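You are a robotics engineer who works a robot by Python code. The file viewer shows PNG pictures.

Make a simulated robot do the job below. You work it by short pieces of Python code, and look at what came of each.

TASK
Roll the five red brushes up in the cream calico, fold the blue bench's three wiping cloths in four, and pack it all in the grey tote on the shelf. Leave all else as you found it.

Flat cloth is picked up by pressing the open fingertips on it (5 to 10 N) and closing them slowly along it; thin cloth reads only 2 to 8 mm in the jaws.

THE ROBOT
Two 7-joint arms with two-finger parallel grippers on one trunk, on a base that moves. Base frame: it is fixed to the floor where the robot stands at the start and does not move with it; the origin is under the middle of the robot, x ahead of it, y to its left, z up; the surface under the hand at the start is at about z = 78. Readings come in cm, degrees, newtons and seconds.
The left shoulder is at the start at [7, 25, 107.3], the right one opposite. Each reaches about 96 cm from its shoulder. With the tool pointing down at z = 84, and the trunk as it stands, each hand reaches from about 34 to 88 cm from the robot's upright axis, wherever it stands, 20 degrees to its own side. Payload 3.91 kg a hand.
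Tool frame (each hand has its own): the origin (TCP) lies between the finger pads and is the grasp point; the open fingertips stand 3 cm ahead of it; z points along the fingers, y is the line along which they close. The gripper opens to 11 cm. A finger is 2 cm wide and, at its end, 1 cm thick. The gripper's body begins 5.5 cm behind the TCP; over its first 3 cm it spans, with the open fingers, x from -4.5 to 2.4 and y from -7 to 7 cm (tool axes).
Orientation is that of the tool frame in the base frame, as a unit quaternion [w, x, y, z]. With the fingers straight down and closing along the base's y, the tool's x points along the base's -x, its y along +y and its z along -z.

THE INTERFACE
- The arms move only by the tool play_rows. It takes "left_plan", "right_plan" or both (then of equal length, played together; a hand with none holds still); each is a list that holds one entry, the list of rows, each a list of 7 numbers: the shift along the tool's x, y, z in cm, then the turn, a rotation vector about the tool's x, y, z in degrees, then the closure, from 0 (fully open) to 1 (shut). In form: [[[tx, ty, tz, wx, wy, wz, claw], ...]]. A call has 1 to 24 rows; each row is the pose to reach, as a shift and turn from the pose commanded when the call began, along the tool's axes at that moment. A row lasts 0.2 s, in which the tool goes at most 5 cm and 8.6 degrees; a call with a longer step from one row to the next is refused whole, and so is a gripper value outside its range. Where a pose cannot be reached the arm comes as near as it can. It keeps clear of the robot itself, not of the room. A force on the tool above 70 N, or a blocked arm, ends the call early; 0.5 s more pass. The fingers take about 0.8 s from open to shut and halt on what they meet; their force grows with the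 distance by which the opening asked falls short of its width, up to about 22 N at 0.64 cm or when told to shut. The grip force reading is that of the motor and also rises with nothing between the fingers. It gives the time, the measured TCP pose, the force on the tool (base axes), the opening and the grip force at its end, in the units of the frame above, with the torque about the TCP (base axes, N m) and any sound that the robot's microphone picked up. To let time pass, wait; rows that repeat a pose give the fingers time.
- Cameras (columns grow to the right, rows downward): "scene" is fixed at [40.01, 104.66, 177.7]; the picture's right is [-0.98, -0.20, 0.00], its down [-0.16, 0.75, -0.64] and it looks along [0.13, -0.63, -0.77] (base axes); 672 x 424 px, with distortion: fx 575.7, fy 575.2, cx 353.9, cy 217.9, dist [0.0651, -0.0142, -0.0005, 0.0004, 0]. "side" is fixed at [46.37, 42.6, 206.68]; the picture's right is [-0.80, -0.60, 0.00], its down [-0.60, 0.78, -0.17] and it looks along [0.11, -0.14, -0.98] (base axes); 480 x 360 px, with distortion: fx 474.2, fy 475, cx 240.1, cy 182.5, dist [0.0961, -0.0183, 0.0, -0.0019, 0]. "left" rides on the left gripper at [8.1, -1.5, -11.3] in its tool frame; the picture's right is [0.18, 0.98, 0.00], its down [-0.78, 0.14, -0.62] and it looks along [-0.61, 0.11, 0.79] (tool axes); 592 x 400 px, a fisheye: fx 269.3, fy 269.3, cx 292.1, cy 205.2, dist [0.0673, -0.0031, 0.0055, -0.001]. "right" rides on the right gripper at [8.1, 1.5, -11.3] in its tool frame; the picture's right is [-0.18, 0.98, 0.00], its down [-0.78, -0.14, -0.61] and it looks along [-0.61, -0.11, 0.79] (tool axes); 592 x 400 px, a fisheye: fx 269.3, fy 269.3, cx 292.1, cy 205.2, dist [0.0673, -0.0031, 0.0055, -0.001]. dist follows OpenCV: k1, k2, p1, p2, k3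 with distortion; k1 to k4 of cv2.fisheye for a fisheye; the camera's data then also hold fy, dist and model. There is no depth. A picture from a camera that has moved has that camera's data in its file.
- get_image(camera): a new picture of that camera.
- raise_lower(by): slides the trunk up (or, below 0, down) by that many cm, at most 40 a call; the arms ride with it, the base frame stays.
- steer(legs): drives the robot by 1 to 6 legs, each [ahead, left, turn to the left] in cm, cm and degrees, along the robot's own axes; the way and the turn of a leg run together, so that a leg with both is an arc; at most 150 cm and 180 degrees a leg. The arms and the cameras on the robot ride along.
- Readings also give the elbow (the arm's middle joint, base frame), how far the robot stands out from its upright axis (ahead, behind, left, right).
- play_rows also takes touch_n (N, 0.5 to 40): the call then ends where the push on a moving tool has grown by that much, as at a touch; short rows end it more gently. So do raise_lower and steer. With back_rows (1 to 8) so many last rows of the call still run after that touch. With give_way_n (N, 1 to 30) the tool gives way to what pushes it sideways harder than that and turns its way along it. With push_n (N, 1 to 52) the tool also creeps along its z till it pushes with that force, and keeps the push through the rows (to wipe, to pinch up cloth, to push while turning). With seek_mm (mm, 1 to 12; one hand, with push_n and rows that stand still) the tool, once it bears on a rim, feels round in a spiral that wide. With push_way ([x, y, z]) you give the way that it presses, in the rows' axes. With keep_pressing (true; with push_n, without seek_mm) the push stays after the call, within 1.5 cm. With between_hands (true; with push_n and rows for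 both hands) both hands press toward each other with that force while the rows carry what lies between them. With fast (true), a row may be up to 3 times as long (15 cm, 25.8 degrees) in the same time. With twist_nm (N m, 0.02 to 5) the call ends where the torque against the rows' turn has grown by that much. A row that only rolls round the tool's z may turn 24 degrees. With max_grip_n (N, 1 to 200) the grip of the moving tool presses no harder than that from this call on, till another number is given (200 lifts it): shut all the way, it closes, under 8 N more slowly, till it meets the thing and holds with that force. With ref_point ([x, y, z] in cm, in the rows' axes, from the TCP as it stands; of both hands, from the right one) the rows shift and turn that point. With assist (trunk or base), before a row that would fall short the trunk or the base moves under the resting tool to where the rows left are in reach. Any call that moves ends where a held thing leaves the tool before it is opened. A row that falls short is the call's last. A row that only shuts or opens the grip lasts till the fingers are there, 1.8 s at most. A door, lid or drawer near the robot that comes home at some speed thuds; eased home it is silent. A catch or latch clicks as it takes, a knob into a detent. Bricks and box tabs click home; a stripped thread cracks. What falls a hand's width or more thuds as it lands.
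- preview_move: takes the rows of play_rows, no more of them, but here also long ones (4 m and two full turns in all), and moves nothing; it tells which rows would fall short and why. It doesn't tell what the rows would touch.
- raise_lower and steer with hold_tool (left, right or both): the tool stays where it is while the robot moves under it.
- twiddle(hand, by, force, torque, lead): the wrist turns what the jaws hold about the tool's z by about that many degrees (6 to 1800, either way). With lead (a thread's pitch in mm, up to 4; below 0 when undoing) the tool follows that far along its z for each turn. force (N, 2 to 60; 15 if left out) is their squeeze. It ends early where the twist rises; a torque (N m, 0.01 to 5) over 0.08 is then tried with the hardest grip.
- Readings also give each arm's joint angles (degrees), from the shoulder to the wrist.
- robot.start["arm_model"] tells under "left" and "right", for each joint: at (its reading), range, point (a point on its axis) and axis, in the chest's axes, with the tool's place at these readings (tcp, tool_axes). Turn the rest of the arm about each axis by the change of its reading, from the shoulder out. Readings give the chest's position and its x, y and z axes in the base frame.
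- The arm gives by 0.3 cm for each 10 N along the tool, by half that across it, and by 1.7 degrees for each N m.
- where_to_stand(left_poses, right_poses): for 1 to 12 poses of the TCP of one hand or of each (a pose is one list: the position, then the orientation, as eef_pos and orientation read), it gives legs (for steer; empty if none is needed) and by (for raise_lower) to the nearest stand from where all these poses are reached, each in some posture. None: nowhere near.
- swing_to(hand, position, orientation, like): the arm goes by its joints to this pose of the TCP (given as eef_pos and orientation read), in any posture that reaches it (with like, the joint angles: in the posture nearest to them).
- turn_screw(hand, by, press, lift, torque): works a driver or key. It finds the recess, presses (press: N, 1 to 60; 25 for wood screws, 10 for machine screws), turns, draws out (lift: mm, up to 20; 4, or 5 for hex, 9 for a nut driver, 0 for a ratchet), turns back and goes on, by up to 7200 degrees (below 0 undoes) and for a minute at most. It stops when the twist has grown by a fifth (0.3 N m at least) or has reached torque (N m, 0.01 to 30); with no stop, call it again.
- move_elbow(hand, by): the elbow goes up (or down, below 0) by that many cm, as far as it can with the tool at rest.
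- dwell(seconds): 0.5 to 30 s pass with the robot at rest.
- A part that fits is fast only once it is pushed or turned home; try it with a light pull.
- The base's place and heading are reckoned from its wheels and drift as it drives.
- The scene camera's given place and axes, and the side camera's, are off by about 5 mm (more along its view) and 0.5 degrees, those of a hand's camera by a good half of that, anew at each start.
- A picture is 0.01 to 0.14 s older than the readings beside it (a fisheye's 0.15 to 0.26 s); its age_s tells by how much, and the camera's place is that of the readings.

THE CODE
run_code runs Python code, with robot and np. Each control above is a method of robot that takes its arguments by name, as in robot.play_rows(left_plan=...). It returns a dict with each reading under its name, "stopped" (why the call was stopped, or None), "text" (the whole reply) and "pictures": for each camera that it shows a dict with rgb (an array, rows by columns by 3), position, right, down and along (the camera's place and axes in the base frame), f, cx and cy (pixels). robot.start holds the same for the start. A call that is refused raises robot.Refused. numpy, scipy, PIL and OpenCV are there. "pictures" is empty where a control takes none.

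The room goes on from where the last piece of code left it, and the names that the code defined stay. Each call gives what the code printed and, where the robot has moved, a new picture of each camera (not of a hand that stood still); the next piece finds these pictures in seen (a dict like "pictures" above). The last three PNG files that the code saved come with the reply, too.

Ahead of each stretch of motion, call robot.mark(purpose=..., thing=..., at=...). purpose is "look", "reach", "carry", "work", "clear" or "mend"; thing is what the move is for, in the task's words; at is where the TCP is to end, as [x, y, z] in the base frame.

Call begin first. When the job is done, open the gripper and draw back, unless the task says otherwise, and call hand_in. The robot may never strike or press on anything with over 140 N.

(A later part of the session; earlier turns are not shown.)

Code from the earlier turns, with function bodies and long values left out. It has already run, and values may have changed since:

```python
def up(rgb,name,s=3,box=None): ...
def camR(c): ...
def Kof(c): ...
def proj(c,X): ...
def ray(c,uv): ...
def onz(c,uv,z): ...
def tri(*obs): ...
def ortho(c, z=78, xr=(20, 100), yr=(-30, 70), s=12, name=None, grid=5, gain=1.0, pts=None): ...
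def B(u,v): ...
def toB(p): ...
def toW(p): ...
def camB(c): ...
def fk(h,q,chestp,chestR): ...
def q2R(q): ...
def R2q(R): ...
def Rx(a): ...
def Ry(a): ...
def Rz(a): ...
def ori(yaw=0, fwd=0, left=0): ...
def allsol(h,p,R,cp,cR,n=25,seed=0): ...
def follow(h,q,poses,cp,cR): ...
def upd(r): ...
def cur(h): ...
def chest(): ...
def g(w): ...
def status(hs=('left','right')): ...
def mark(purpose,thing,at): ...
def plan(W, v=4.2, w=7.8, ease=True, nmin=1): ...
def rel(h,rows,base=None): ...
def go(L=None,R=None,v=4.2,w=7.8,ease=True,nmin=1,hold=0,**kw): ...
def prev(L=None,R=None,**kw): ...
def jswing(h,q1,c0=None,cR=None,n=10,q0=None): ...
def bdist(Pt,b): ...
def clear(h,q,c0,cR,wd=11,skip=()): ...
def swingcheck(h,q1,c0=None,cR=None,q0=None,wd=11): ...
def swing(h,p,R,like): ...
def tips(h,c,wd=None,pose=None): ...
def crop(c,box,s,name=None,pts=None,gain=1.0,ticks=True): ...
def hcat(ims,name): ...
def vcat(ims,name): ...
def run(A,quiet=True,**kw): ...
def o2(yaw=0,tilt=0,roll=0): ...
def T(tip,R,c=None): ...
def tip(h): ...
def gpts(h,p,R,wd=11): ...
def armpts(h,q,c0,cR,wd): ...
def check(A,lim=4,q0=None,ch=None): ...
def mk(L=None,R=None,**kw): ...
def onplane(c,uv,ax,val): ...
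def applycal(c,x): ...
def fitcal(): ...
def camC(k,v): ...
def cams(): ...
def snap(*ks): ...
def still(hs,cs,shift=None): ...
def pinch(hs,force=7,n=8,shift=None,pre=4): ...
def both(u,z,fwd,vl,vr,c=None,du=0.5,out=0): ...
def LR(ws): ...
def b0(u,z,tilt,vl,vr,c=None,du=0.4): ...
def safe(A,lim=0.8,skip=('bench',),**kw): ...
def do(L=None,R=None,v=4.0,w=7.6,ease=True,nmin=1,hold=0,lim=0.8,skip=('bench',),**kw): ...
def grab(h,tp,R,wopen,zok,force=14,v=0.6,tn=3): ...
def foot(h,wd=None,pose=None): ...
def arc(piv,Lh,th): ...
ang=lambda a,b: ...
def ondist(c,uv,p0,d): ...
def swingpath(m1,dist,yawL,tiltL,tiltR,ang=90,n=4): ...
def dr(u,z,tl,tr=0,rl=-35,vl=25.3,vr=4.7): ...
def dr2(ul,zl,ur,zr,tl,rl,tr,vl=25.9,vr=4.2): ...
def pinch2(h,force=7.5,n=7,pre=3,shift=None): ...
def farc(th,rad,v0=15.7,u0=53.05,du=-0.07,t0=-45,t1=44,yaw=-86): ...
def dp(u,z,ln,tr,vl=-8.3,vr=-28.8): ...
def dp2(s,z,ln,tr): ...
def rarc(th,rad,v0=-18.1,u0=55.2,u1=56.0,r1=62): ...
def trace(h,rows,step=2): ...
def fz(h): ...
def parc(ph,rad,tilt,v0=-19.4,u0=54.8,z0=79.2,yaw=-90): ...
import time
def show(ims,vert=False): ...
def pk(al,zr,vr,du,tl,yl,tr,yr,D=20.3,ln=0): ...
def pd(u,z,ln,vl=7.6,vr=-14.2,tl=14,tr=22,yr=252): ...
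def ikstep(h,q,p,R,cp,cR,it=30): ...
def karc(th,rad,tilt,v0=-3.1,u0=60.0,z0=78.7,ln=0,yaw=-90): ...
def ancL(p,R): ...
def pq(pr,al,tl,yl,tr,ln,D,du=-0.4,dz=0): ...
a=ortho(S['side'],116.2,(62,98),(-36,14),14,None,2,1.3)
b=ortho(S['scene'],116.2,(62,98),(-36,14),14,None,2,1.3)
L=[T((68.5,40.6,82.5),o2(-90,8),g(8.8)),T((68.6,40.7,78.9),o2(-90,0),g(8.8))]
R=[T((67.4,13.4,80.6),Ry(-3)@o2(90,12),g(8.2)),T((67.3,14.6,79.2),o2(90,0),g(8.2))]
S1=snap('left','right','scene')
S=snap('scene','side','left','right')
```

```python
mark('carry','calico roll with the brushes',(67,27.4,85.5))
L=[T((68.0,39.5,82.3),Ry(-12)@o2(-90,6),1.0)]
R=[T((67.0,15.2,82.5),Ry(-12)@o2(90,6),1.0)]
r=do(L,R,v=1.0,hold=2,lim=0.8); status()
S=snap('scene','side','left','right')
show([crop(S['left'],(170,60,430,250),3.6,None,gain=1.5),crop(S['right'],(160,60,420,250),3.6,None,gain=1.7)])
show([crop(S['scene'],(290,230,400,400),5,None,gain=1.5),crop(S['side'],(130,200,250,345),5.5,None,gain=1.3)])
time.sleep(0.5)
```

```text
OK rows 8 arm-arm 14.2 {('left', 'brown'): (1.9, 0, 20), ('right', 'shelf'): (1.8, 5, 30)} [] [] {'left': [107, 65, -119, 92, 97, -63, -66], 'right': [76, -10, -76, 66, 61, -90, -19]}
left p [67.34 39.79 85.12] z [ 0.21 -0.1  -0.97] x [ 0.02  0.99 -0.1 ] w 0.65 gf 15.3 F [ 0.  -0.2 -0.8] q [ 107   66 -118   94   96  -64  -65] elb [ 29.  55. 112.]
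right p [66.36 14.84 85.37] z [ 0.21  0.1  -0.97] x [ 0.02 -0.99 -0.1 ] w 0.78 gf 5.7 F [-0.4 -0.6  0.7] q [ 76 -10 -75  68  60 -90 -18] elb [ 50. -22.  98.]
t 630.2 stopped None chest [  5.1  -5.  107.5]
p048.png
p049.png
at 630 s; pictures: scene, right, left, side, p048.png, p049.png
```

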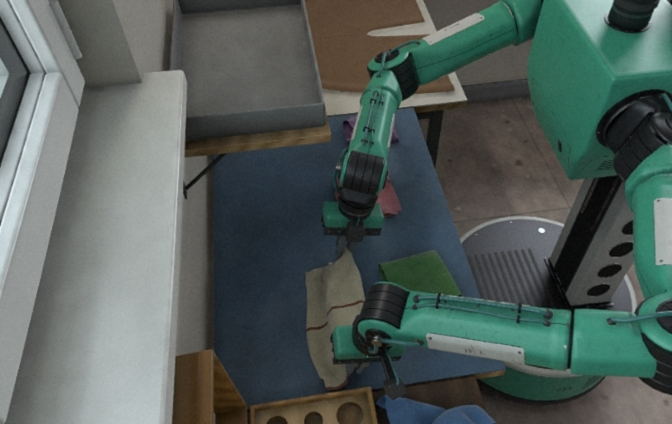

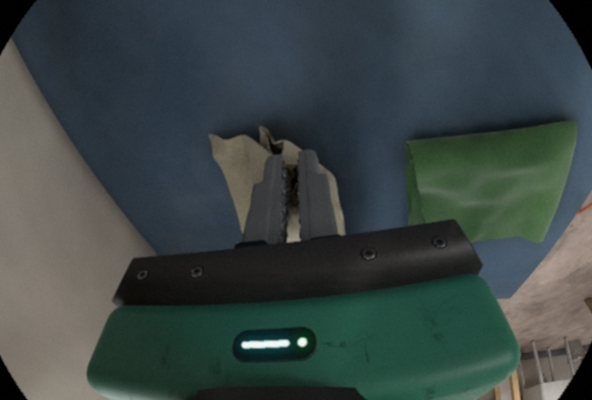

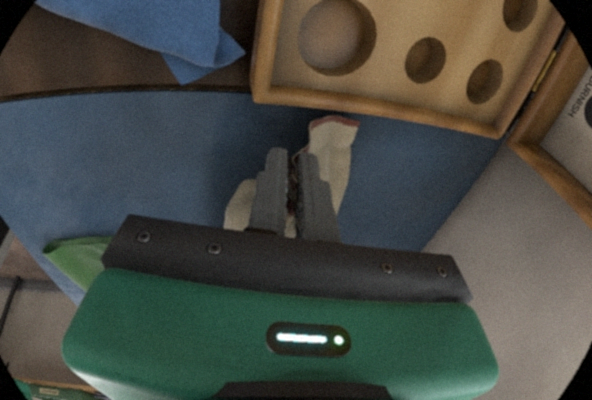

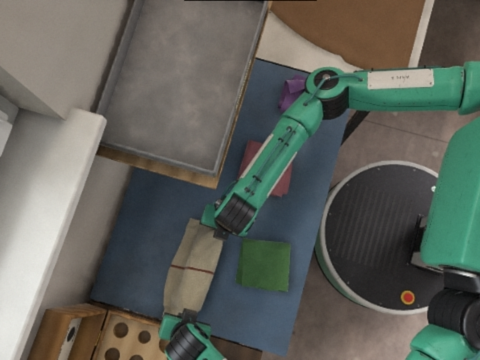

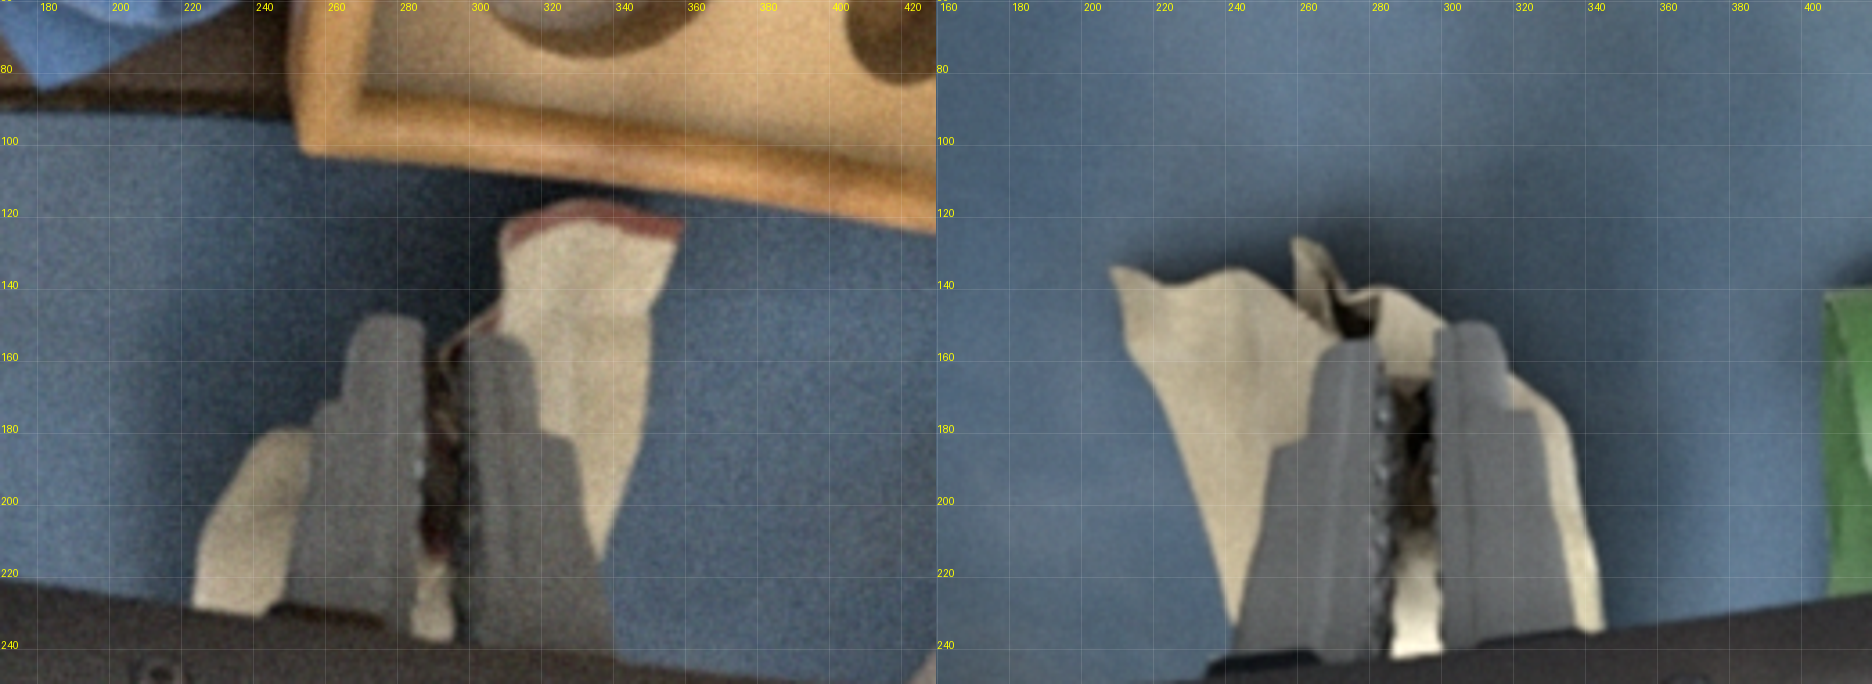

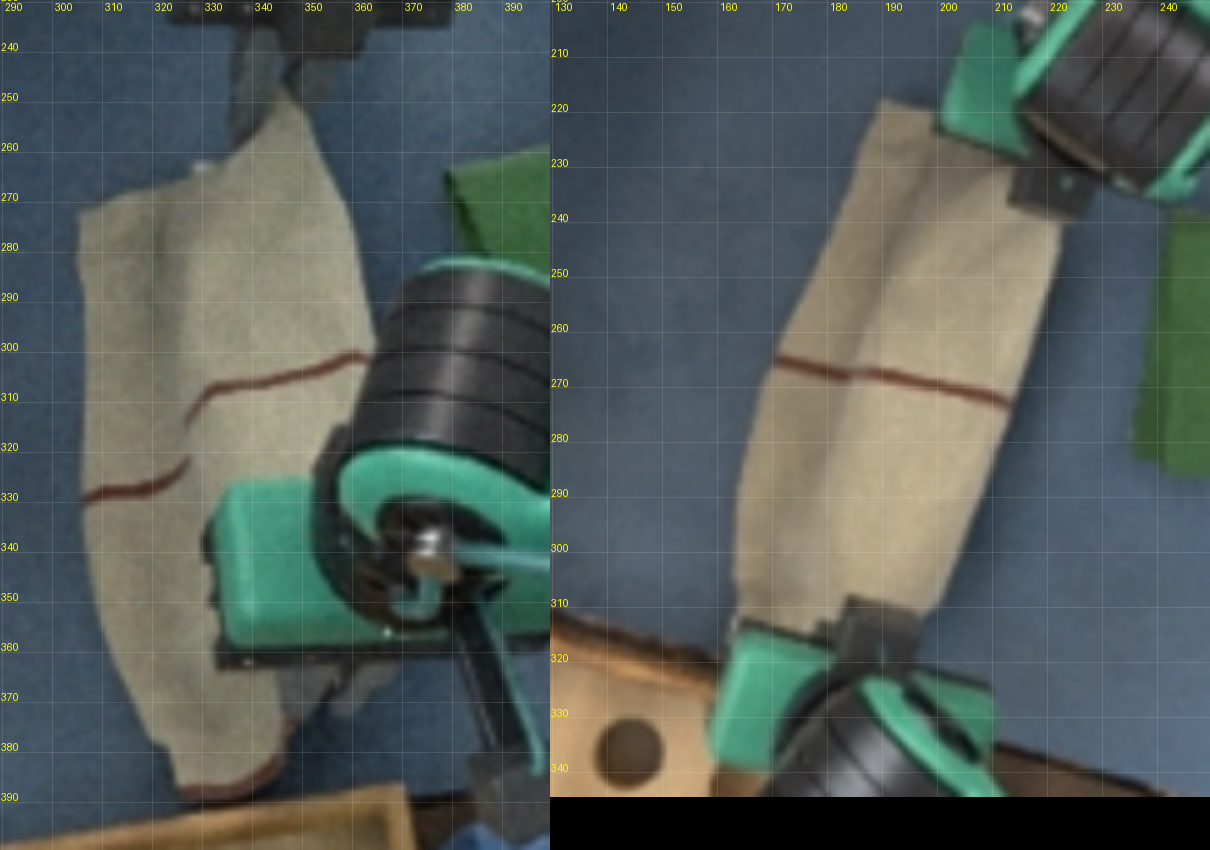

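```python
print(tri((S['right'],(260,127)),(S['scene'],(330,263))))
print('tail corner',tri((S['right'],(209,134)),(S['scene'],(305.5,272.5)),(S['side'],(189.5,218))))
for uv in [(260,127),(275,140),(288,140),(300,149),(325,166),(335,178)]:
    print(uv,[np.round(onz(S['right'],uv,z),1).tolist() for z in (78.5,80,81.5)])
show([crop(S['right'],(235,115,355,240),8,None,gain=2.2),crop(S['left'],(215,105,365,240),7,None,gain=1.9)])
time.sleep(0.5)
```

```text
(array([69.46, 14.01, 79.18]), [0.22, 0.22])
tail corner (array([74.71, 14.96, 77.9 ]), [0.22, 0.18, 0.26])
(260, 127) [[70.0, 14.3, 78.5], [69.3, 13.5, 80.0], [68.7, 12.8, 81.5]]
(275, 140) [[69.1, 15.5, 78.5], [68.5, 14.6, 80.0], [67.9, 13.7, 81.5]]
(288, 140) [[68.1, 15.6, 78.5], [67.6, 14.7, 80.0], [67.1, 13.8, 81.5]]
(300, 149) [[67.3, 16.4, 78.5], [66.9, 15.5, 80.0], [66.5, 14.5, 81.5]]
(325, 166) [[65.6, 18.1, 78.5], [65.4, 17.0, 80.0], [65.1, 15.9, 81.5]]
(335, 178) [[64.9, 19.3, 78.5], [64.7, 18.1, 80.0], [64.5, 16.9, 81.5]]
p050.png
at 630 s; pictures: none, as the robot has not moved
```

View /workdir/runs/start0/p050.png

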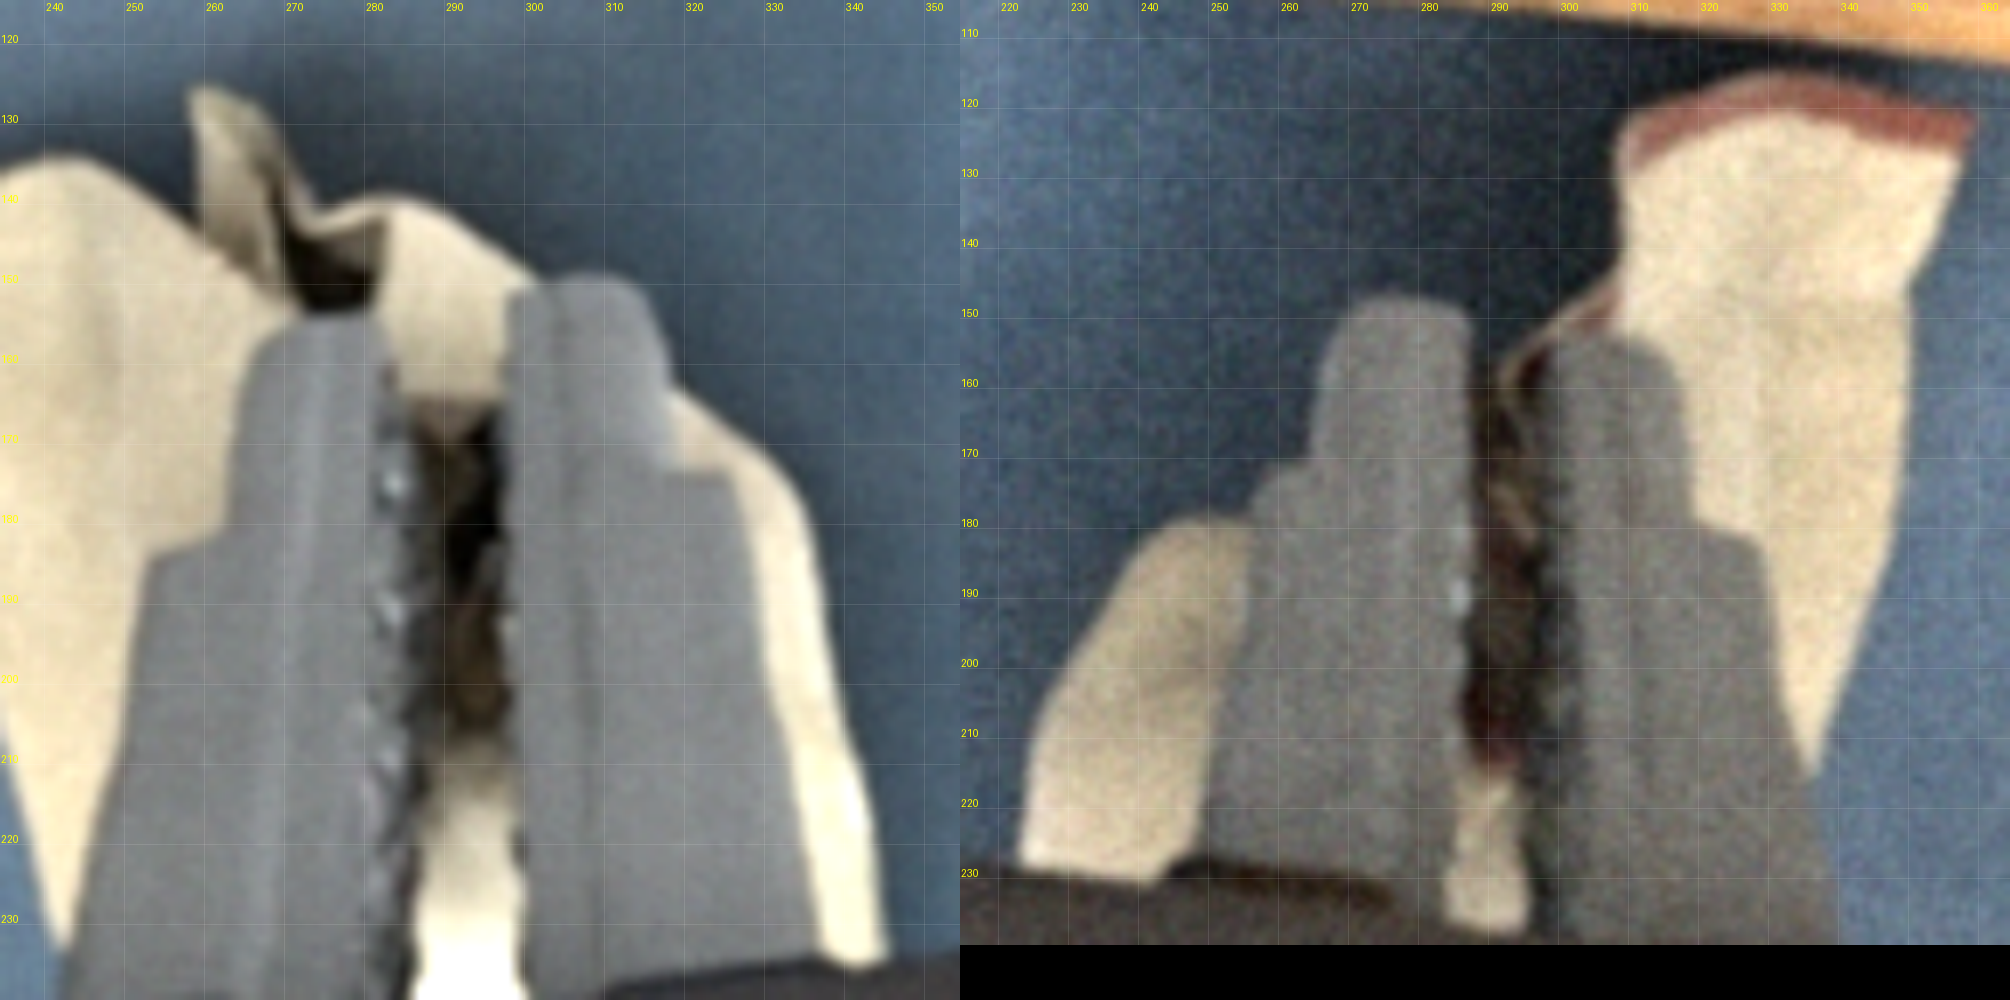

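```python
L=[T((67.0,39.4,84.6),Ry(-22)@o2(-90,10),1.0)]
R=[T((66.0,15.2,86.6),Ry(-24)@o2(90,10),1.0)]
r=do(L,R,v=1.0,hold=2,lim=0.8); status()
S=snap('scene','side','left','right')
show([crop(S['left'],(190,70,410,250),4,None,gain=1.6),crop(S['right'],(180,70,400,250),4,None,gain=1.9)])
show([crop(S['scene'],(295,220,405,400),4.6,None,gain=1.5),crop(S['side'],(135,200,255,345),5.5,None,gain=1.3)])
time.sleep(0.8)
```

```text
OK rows 8 arm-arm 17.1 {('left', 'brown'): (2.5, 0, 20), ('right', 'shelf'): (2.0, 0, 30)} [] [] {'left': [108, 73, -116, 100, 93, -56, -66], 'right': [77, -6, -77, 80, 53, -88, -12]}
left p [65.93 40.01 87.35] z [ 0.37 -0.18 -0.91] x [ 0.06  0.98 -0.16] w 0.63 gf 14.7 F [ 0.1 -0.1 -0.7] q [ 108   73 -115  100   93  -57  -66] elb [ 25.  57. 111.]
right p [64.77 14.72 89.23] z [ 0.4   0.18 -0.9 ] x [ 0.07 -0.98 -0.16] w 0.78 gf 5.6 F [-0.4 -0.5  0.4] q [ 77  -6 -76  81  52 -88 -11] elb [ 50. -25.  99.]
t 632.1 stopped None chest [  5.1  -5.  107.5]
p051.png
p052.png
at 632 s; pictures: scene, right, left, side, p051.png, p052.png
```

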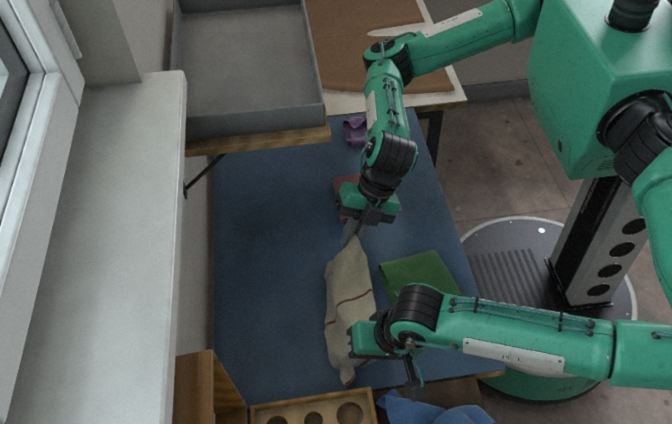

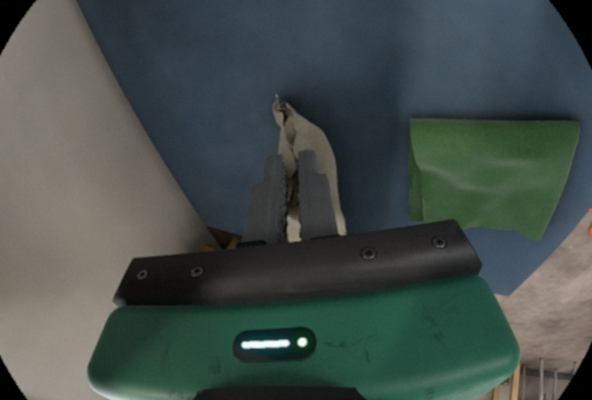

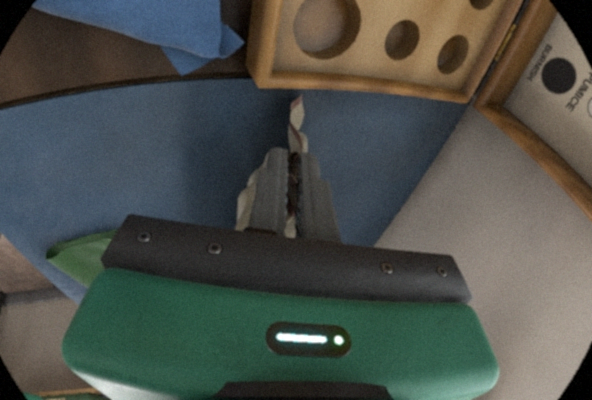

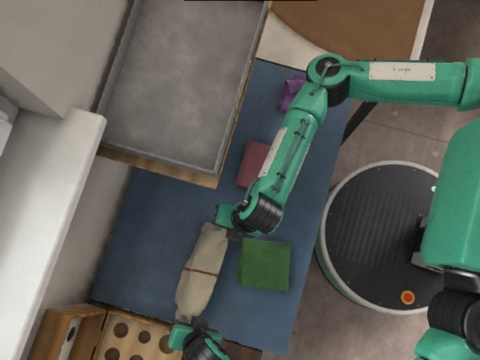

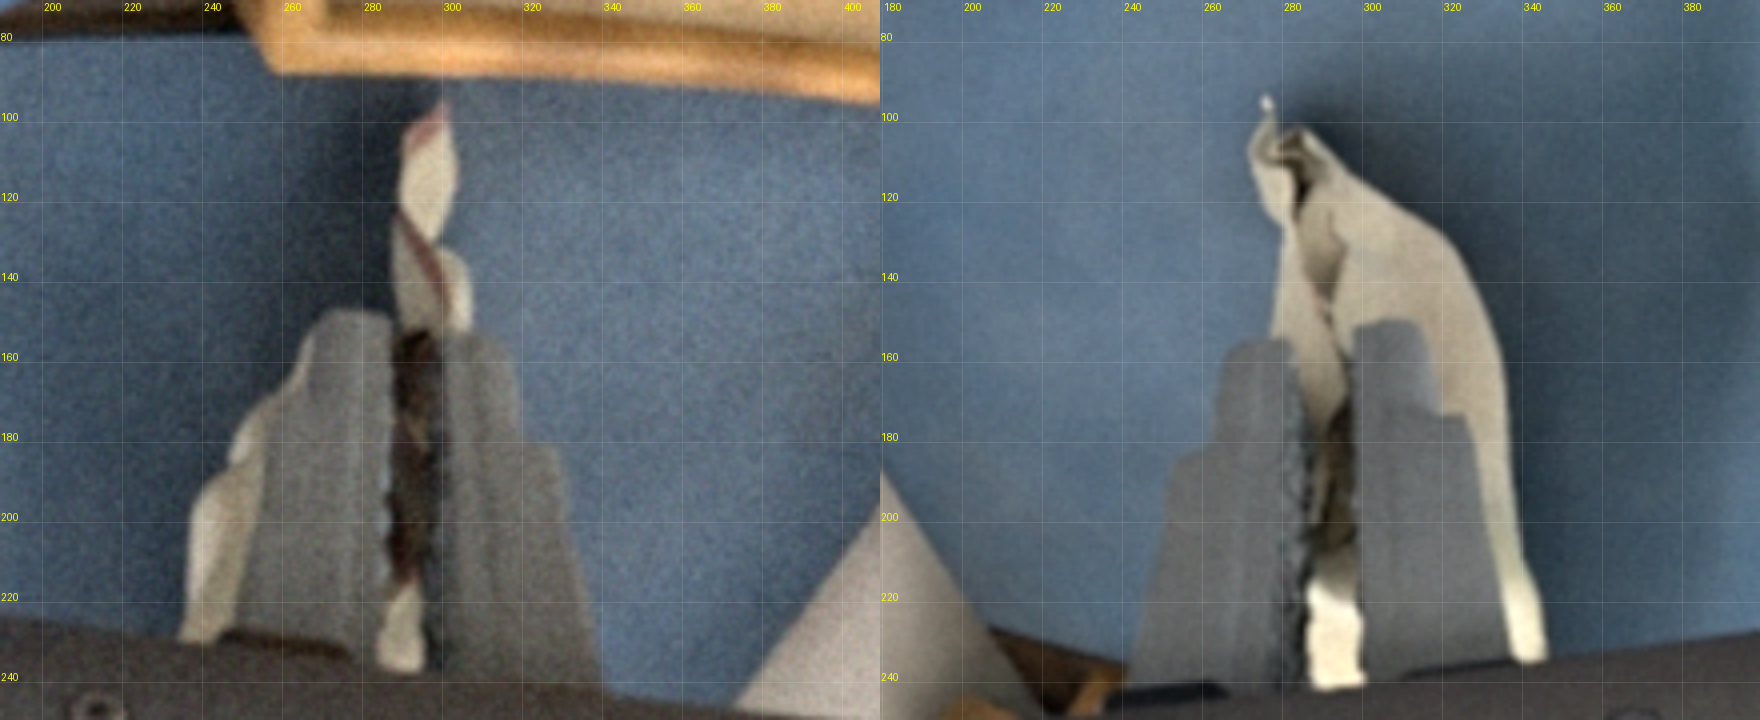

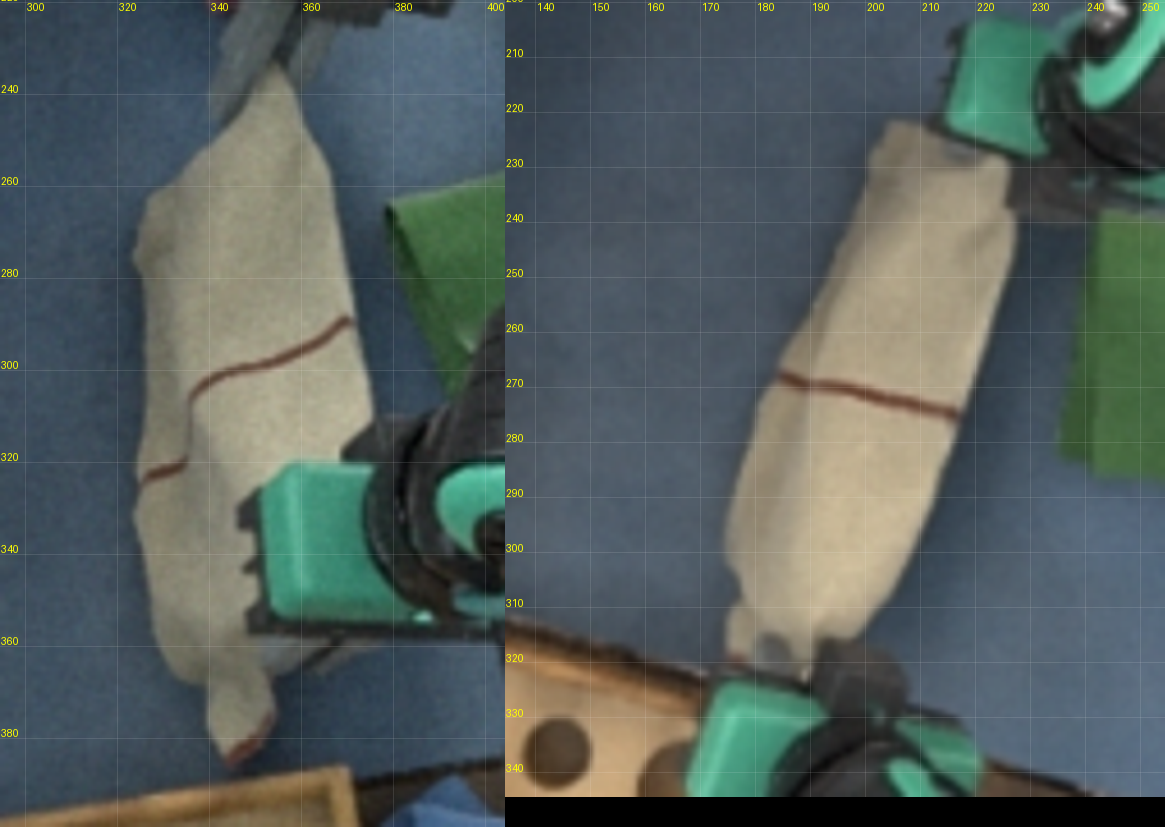

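```python
print(tri((S['right'],(283,102)),(S['scene'],(327,263)),(S['side'],(204,222))))
print(tri((S['right'],(273,107)),(S['scene'],(327,263)),(S['side'],(204,222))))
for uv in [(276,94),(273,107),(283,102),(284,118),(300,116),(320,129),(290,145)]:
    print(uv,[np.round(onz(S['right'],uv,z),1).tolist() for z in (78.5,80,81.5,83)])
print(tip('left'),tip('right'))
show([crop(S['right'],(255,85,345,185),10,None,gain=2.0)])
time.sleep(0.8)
```

```text
(array([70.02, 14.83, 79.61]), [0.48, 0.42, 0.64])
(array([70.2 , 14.98, 80.25]), [0.19, 0.31, 0.4])
(276, 94) [[70.6, 14.5, 78.5], [69.7, 13.7, 80.0], [68.8, 12.9, 81.5], [68.0, 12.2, 83.0]]
(273, 107) [[71.2, 15.8, 78.5], [70.3, 14.9, 80.0], [69.4, 14.0, 81.5], [68.4, 13.2, 83.0]]
(283, 102) [[70.1, 15.2, 78.5], [69.3, 14.4, 80.0], [68.4, 13.6, 81.5], [67.6, 12.8, 83.0]]
(284, 118) [[70.4, 16.9, 78.5], [69.5, 15.9, 80.0], [68.6, 15.0, 81.5], [67.8, 14.0, 83.0]]
(300, 116) [[68.7, 16.6, 78.5], [68.0, 15.7, 80.0], [67.3, 14.7, 81.5], [66.5, 13.8, 83.0]]
(320, 129) [[67.1, 17.8, 78.5], [66.5, 16.8, 80.0], [65.9, 15.8, 81.5], [65.2, 14.7, 83.0]]
(290, 145) [[70.4, 20.0, 78.5], [69.5, 18.8, 80.0], [68.7, 17.6, 81.5], [67.8, 16.4, 83.0]]
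[67.03 39.48 84.61] [65.97 15.24 86.53]
p053.png
at 632 s; pictures: p053.png
```

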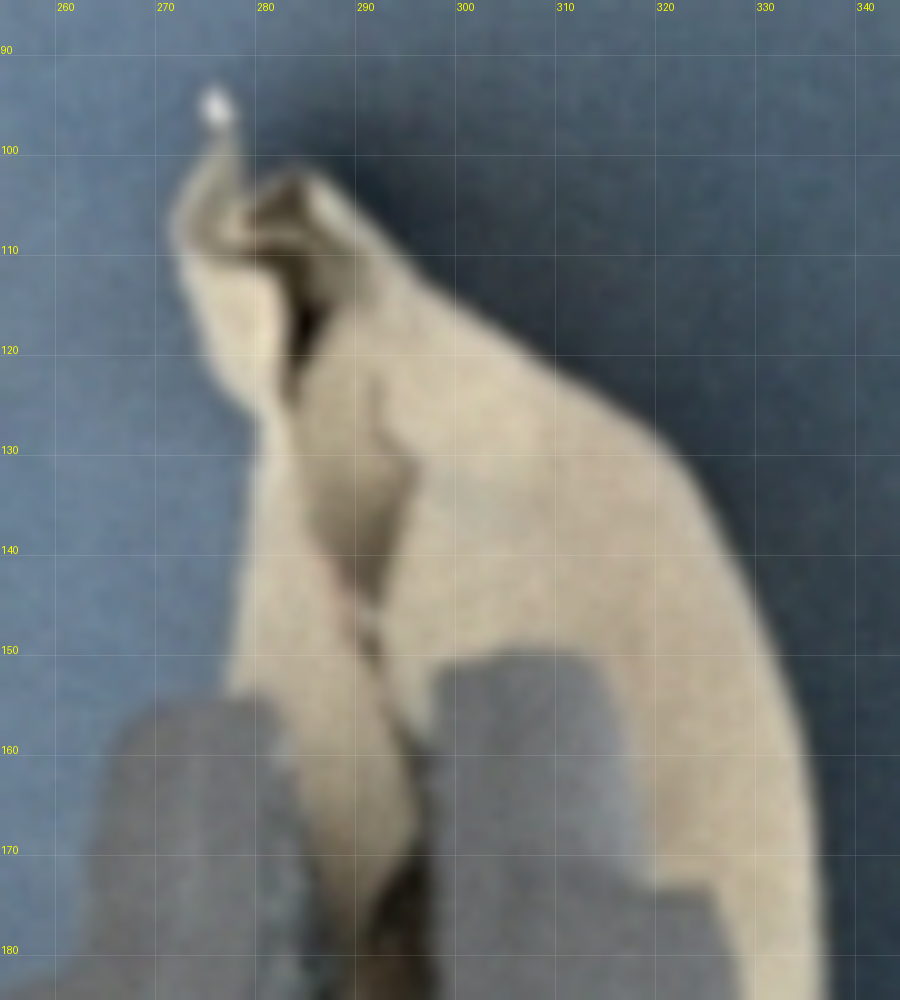

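```python
def stripe(c,box):
    a=np.asarray(c['rgb']).astype(float)[box[1]:box[3],box[0]:box[2]]
    s=(a[...,0]-a[...,1])/(a.sum(-1)+1); pts=[]
    for x in range(s.shape[1]):
        y=s[:,x].argmax()
        if s[y,x]>0.075:
            lo=max(y-2,0); w=np.clip(s[lo:y+3,x]-0.03,0,None); pts.append((box[0]+x,box[1]+(w*np.arange(lo,lo+len(w))).sum()/w.sum()))
    return np.array(pts)
ps=stripe(S['scene'],(322,283,373,330)); pd_=stripe(S['side'],(180,260,220,282))
print(len(ps),len(pd_))
for a in ps[::3]:
    best=min(((tri((S['scene'],a),(S['side'],b)),b) for b in pd_),key=lambda t:t[0][1][0])
    print(np.round(a,1),np.round(best[1],1),best[0])
```

```text
37 32
[327.  323.2] [186.  268.5] (array([71.37, 28.16, 79.07]), [0.05, 0.05])
[330.  322.2] [188.  269.2] (array([70.79, 28.18, 79.32]), [0.05, 0.05])
[333.  321.4] [190.  269.7] (array([70.21, 28.15, 79.47]), [0.03, 0.03])
[340.  302.5] [194.  269.9] (array([68.69, 27.73, 85.25]), [0.02, 0.02])
[343.  301.3] [196.  270.2] (array([68.15, 27.64, 85.42]), [0.06, 0.06])
[347.  299.9] [199. 271.] (array([67.37, 27.6 , 85.66]), [0.04, 0.04])
[351.  299.1] [202.  271.8] (array([66.61, 27.57, 85.71]), [0.03, 0.03])
[354.  298.3] [204.  272.3] (array([66.06, 27.54, 85.79]), [0.05, 0.05])
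[357.  297.3] [207.  272.8] (array([65.4 , 27.42, 85.81]), [0.03, 0.03])
[360.  295.9] [209.  273.2] (array([64.85, 27.37, 86.1 ]), [0.01, 0.01])
[363.  294.4] [211.  273.8] (array([64.3 , 27.34, 86.45]), [0.01, 0.01])
[366.  292.4] [213.  274.2] (array([63.76, 27.29, 86.92]), [0.03, 0.03])
[369.  289.9] [215.  274.6] (array([63.21, 27.23, 87.53]), [0.05, 0.05])
at 632 s; pictures: none, as the robot has not moved
```

```python
mark('mend','calico roll: set it down to grip its right end again',(68.5,27,83))
L=[T((68.2,39.5,79.6),Ry(-6)@o2(-90,4),1.0)]
R=[T((69.4,15.0,82.0),Ry(-8)@o2(90,2),1.0)]
r=do(L,R,v=1.2,hold=1,lim=0.8); status()
S=snap('scene','side','left','right')
show([crop(S['right'],(200,90,380,250),5,None,gain=2.0),crop(S['scene'],(290,220,400,400),4.4,None,gain=1.5),crop(S['side'],(135,195,255,345),5,None,gain=1.3)])
time.sleep(0.8)
```

```text
OK rows 7 arm-arm 15.6 {('left', 'brown'): (2.5, 1, 20), ('right', 'shelf'): (0.8, 3, 30)} [] [] {'left': [103, 61, -118, 88, 99, -67, -66], 'right': [78, -15, -75, 53, 63, -92, -25]}
left p [67.8  39.7  82.57] z [ 0.11 -0.07 -0.99] x [ 0.01  1.   -0.07] w 0.63 gf 15.5 F [-0.2  0.4  0.4] q [ 104   62 -119   89   98  -67  -66] elb [ 32.  54. 112.]
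right p [68.98 14.88 85.04] z [ 0.14  0.03 -0.99] x [ 0.01 -1.   -0.03] w 0.78 gf 4.9 F [ 0.2 -0.4  0.5] q [ 78 -14 -74  55  62 -92 -25] elb [ 49. -19. 100.]
t 634.1 stopped None chest [  5.1  -5.  107.6]
p054.png
at 634 s; pictures: scene, right, left, side, p054.png
```

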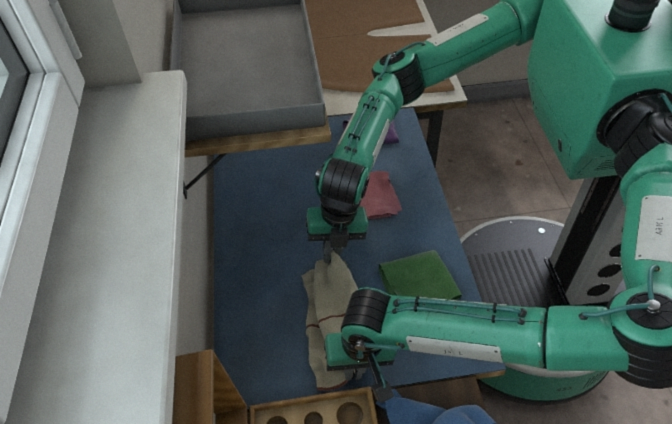

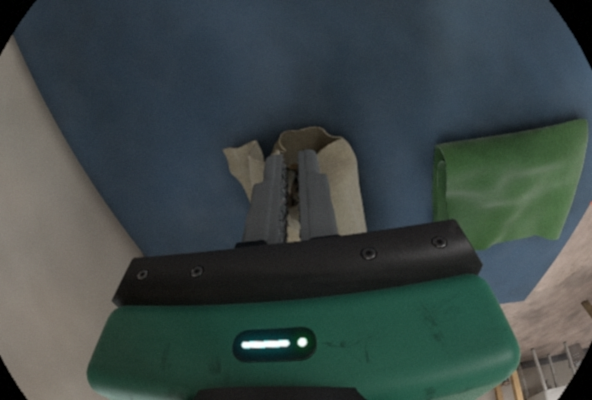

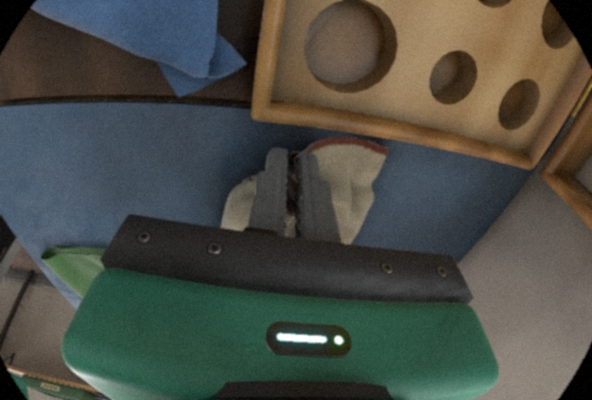

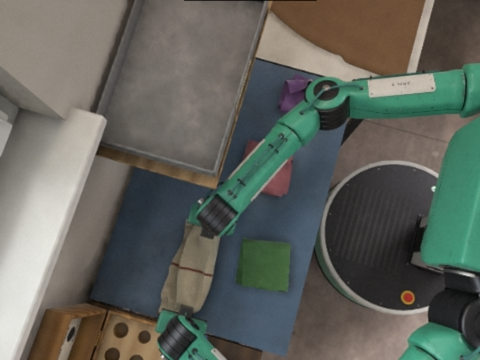

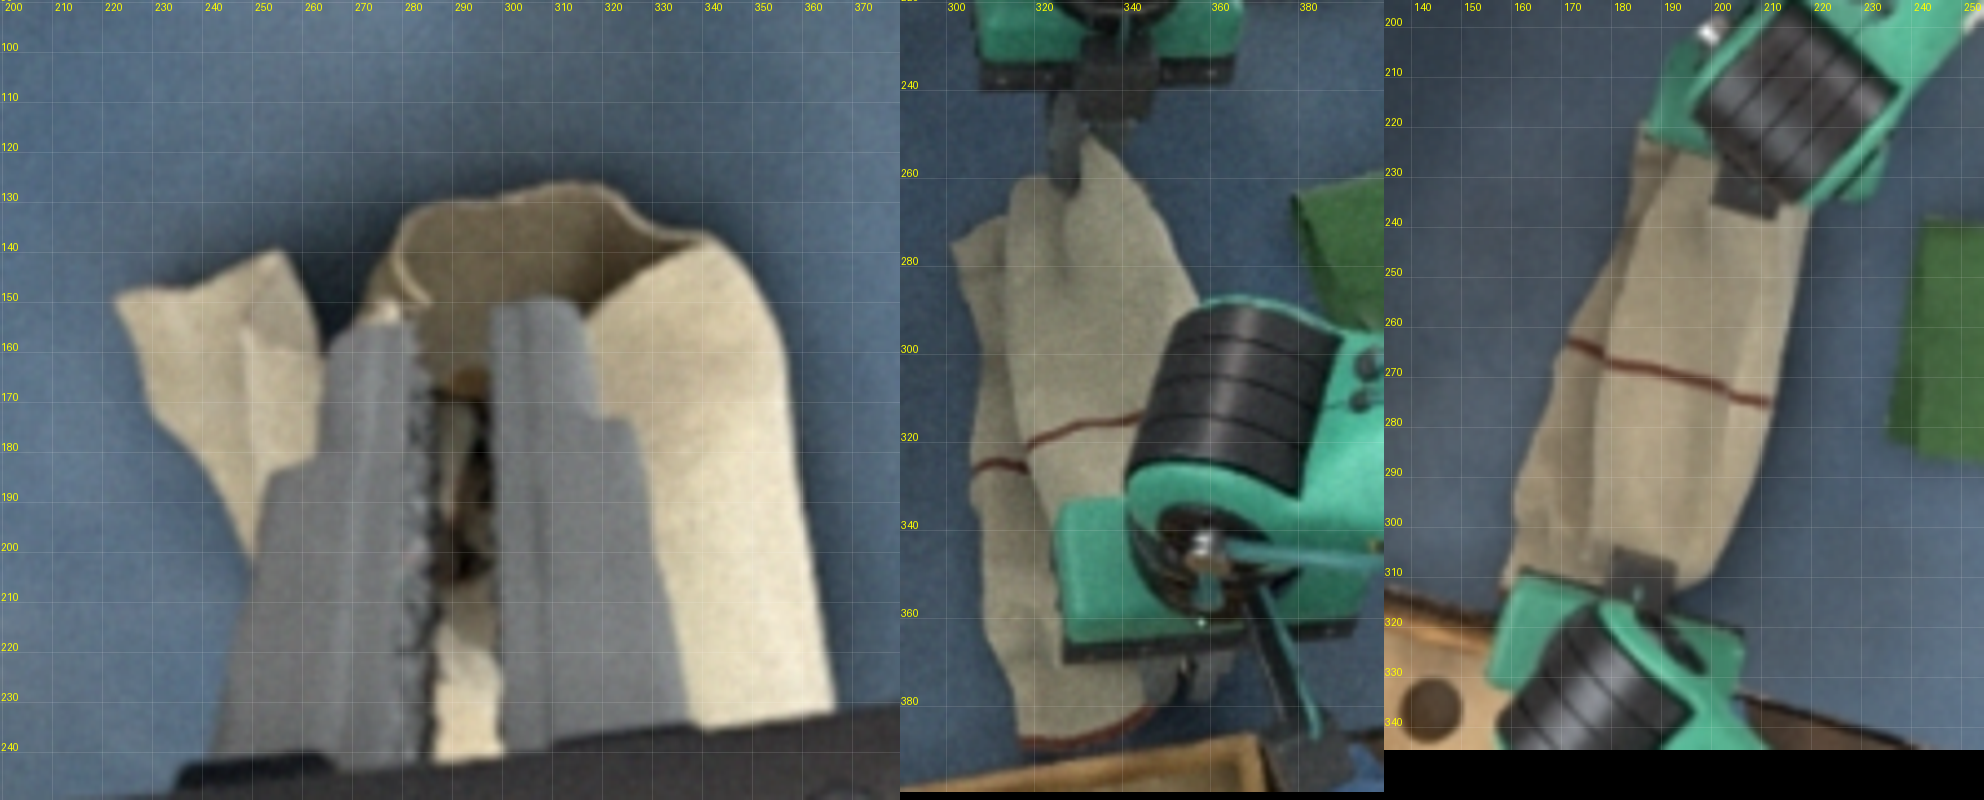

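```python
for n,uv in [('far wall low',(280,132)),('far wall',(277,141)),('far wall up',(285,150)),('bottom',(312,126)),('near',(340,137)),('near side',(357,165)),('tail bend',(255,140)),('tail corner',(222,149)),('bristle',(291,164)),('b2',(291,185)),('b3',(291,203))]:
    print(n,[np.round(onz(S['right'],uv,z),1).tolist() for z in (78.7,79.5,80.5,82)])
print(tip('right'))
show([crop(S['right'],(262,120,330,240),8,None,gain=2.6)])
time.sleep(0.8)
```

```text
far wall low [[70.5, 14.1, 78.7], [70.3, 13.8, 79.5], [70.1, 13.3, 80.5], [69.7, 12.6, 82.0]]
far wall [[70.9, 14.8, 78.7], [70.7, 14.4, 79.5], [70.4, 13.9, 80.5], [69.9, 13.2, 82.0]]
far wall up [[70.5, 15.6, 78.7], [70.3, 15.2, 79.5], [70.0, 14.6, 80.5], [69.6, 13.8, 82.0]]
bottom [[68.3, 13.9, 78.7], [68.1, 13.6, 79.5], [68.0, 13.1, 80.5], [67.8, 12.5, 82.0]]
near [[66.4, 14.9, 78.7], [66.4, 14.5, 79.5], [66.4, 14.0, 80.5], [66.3, 13.3, 82.0]]
near side [[65.4, 17.3, 78.7], [65.4, 16.8, 79.5], [65.4, 16.2, 80.5], [65.5, 15.2, 82.0]]
tail bend [[72.5, 14.5, 78.7], [72.2, 14.1, 79.5], [71.8, 13.7, 80.5], [71.2, 13.0, 82.0]]
tail corner [[75.3, 14.9, 78.7], [74.9, 14.5, 79.5], [74.3, 14.0, 80.5], [73.5, 13.3, 82.0]]
bristle [[70.3, 16.8, 78.7], [70.1, 16.3, 79.5], [69.8, 15.7, 80.5], [69.4, 14.8, 82.0]]
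b2 [[70.6, 18.8, 78.7], [70.4, 18.2, 79.5], [70.1, 17.5, 80.5], [69.7, 16.4, 82.0]]
b3 [[71.0, 20.6, 78.7], [70.7, 20.0, 79.5], [70.4, 19.1, 80.5], [70.0, 17.9, 82.0]]
[69.41 14.97 82.07]
p055.png
at 634 s; pictures: p055.png
```

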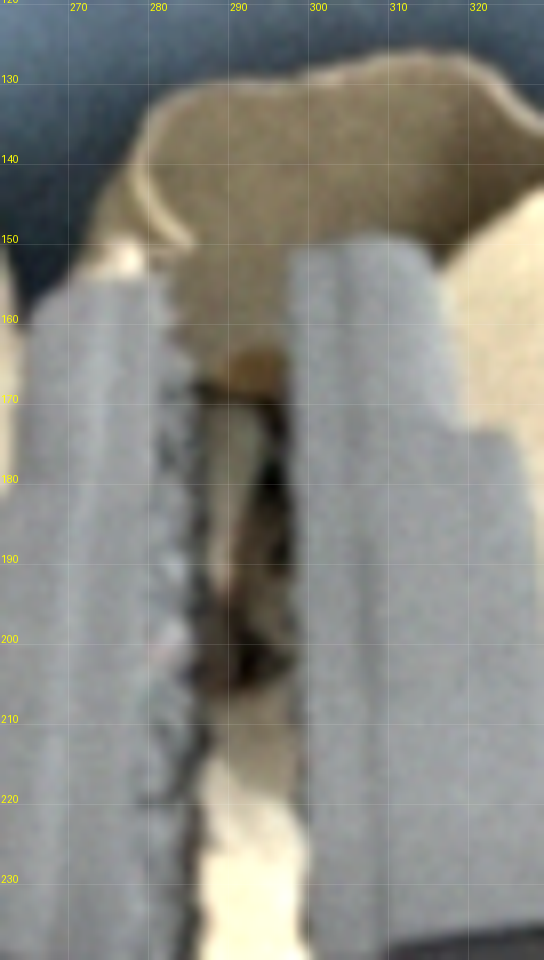

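```python
mark('mend','calico roll: grip all layers of its right end',(69.7,14.85,81.3))
r=do(None,[T((69.5,14.9,81.7),Ry(-6)@o2(90,1),g(4.6)),T((69.75,14.85,79.1),o2(90,0),g(5.0))],v=1.5,lim=0.6); status(['right'])
S1=snap('right')
r=pinch2('right',5.0,3,pre=2); status(); print(tip('right'))
S=snap('scene','side','left','right')
show([crop(S1['right'],(200,110,390,250),5,None,gain=2.0),crop(S['right'],(200,110,390,250),5,None,gain=2.0)])
time.sleep(0.8)
```

```text
OK rows 5 arm-arm 15.1 {('right', 'shelf'): (1.2, 0, 30)} [] [] {'right': [77, -20, -74, 40, 67, -93, -33]}
right p [69.72 14.87 82.02] z [-0. -0. -1.] x [ 0. -1.  0.] w 4.77 gf 0.1 F [ 0.1 -0.3  0.6] q [ 77 -19 -73  41  66 -94 -33] elb [ 48. -16. 100.]
t 635.9 stopped None chest [  5.1  -4.9 107.6]
left p [67.84 39.69 82.55] z [ 0.11 -0.07 -0.99] x [ 0.01  1.   -0.07] w 0.63 gf 15.4 F [-0.2  0.2  0.5] q [ 104   61 -119   89   98  -67  -66] elb [ 32.  54. 112.]
right p [69.75 14.92 81.29] z [ 0.  0. -1.] x [ 0. -1. -0.] w 0.27 gf 22.0 F [1.1 0.3 3.8] q [ 76 -19 -73  41  65 -93 -33] elb [ 48. -16.  99.]
t 638.8 stopped None chest [  5.1  -5.  107.6]
[69.76 14.93 78.29]
p056.png
at 639 s; pictures: scene, right, side, p056.png
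```

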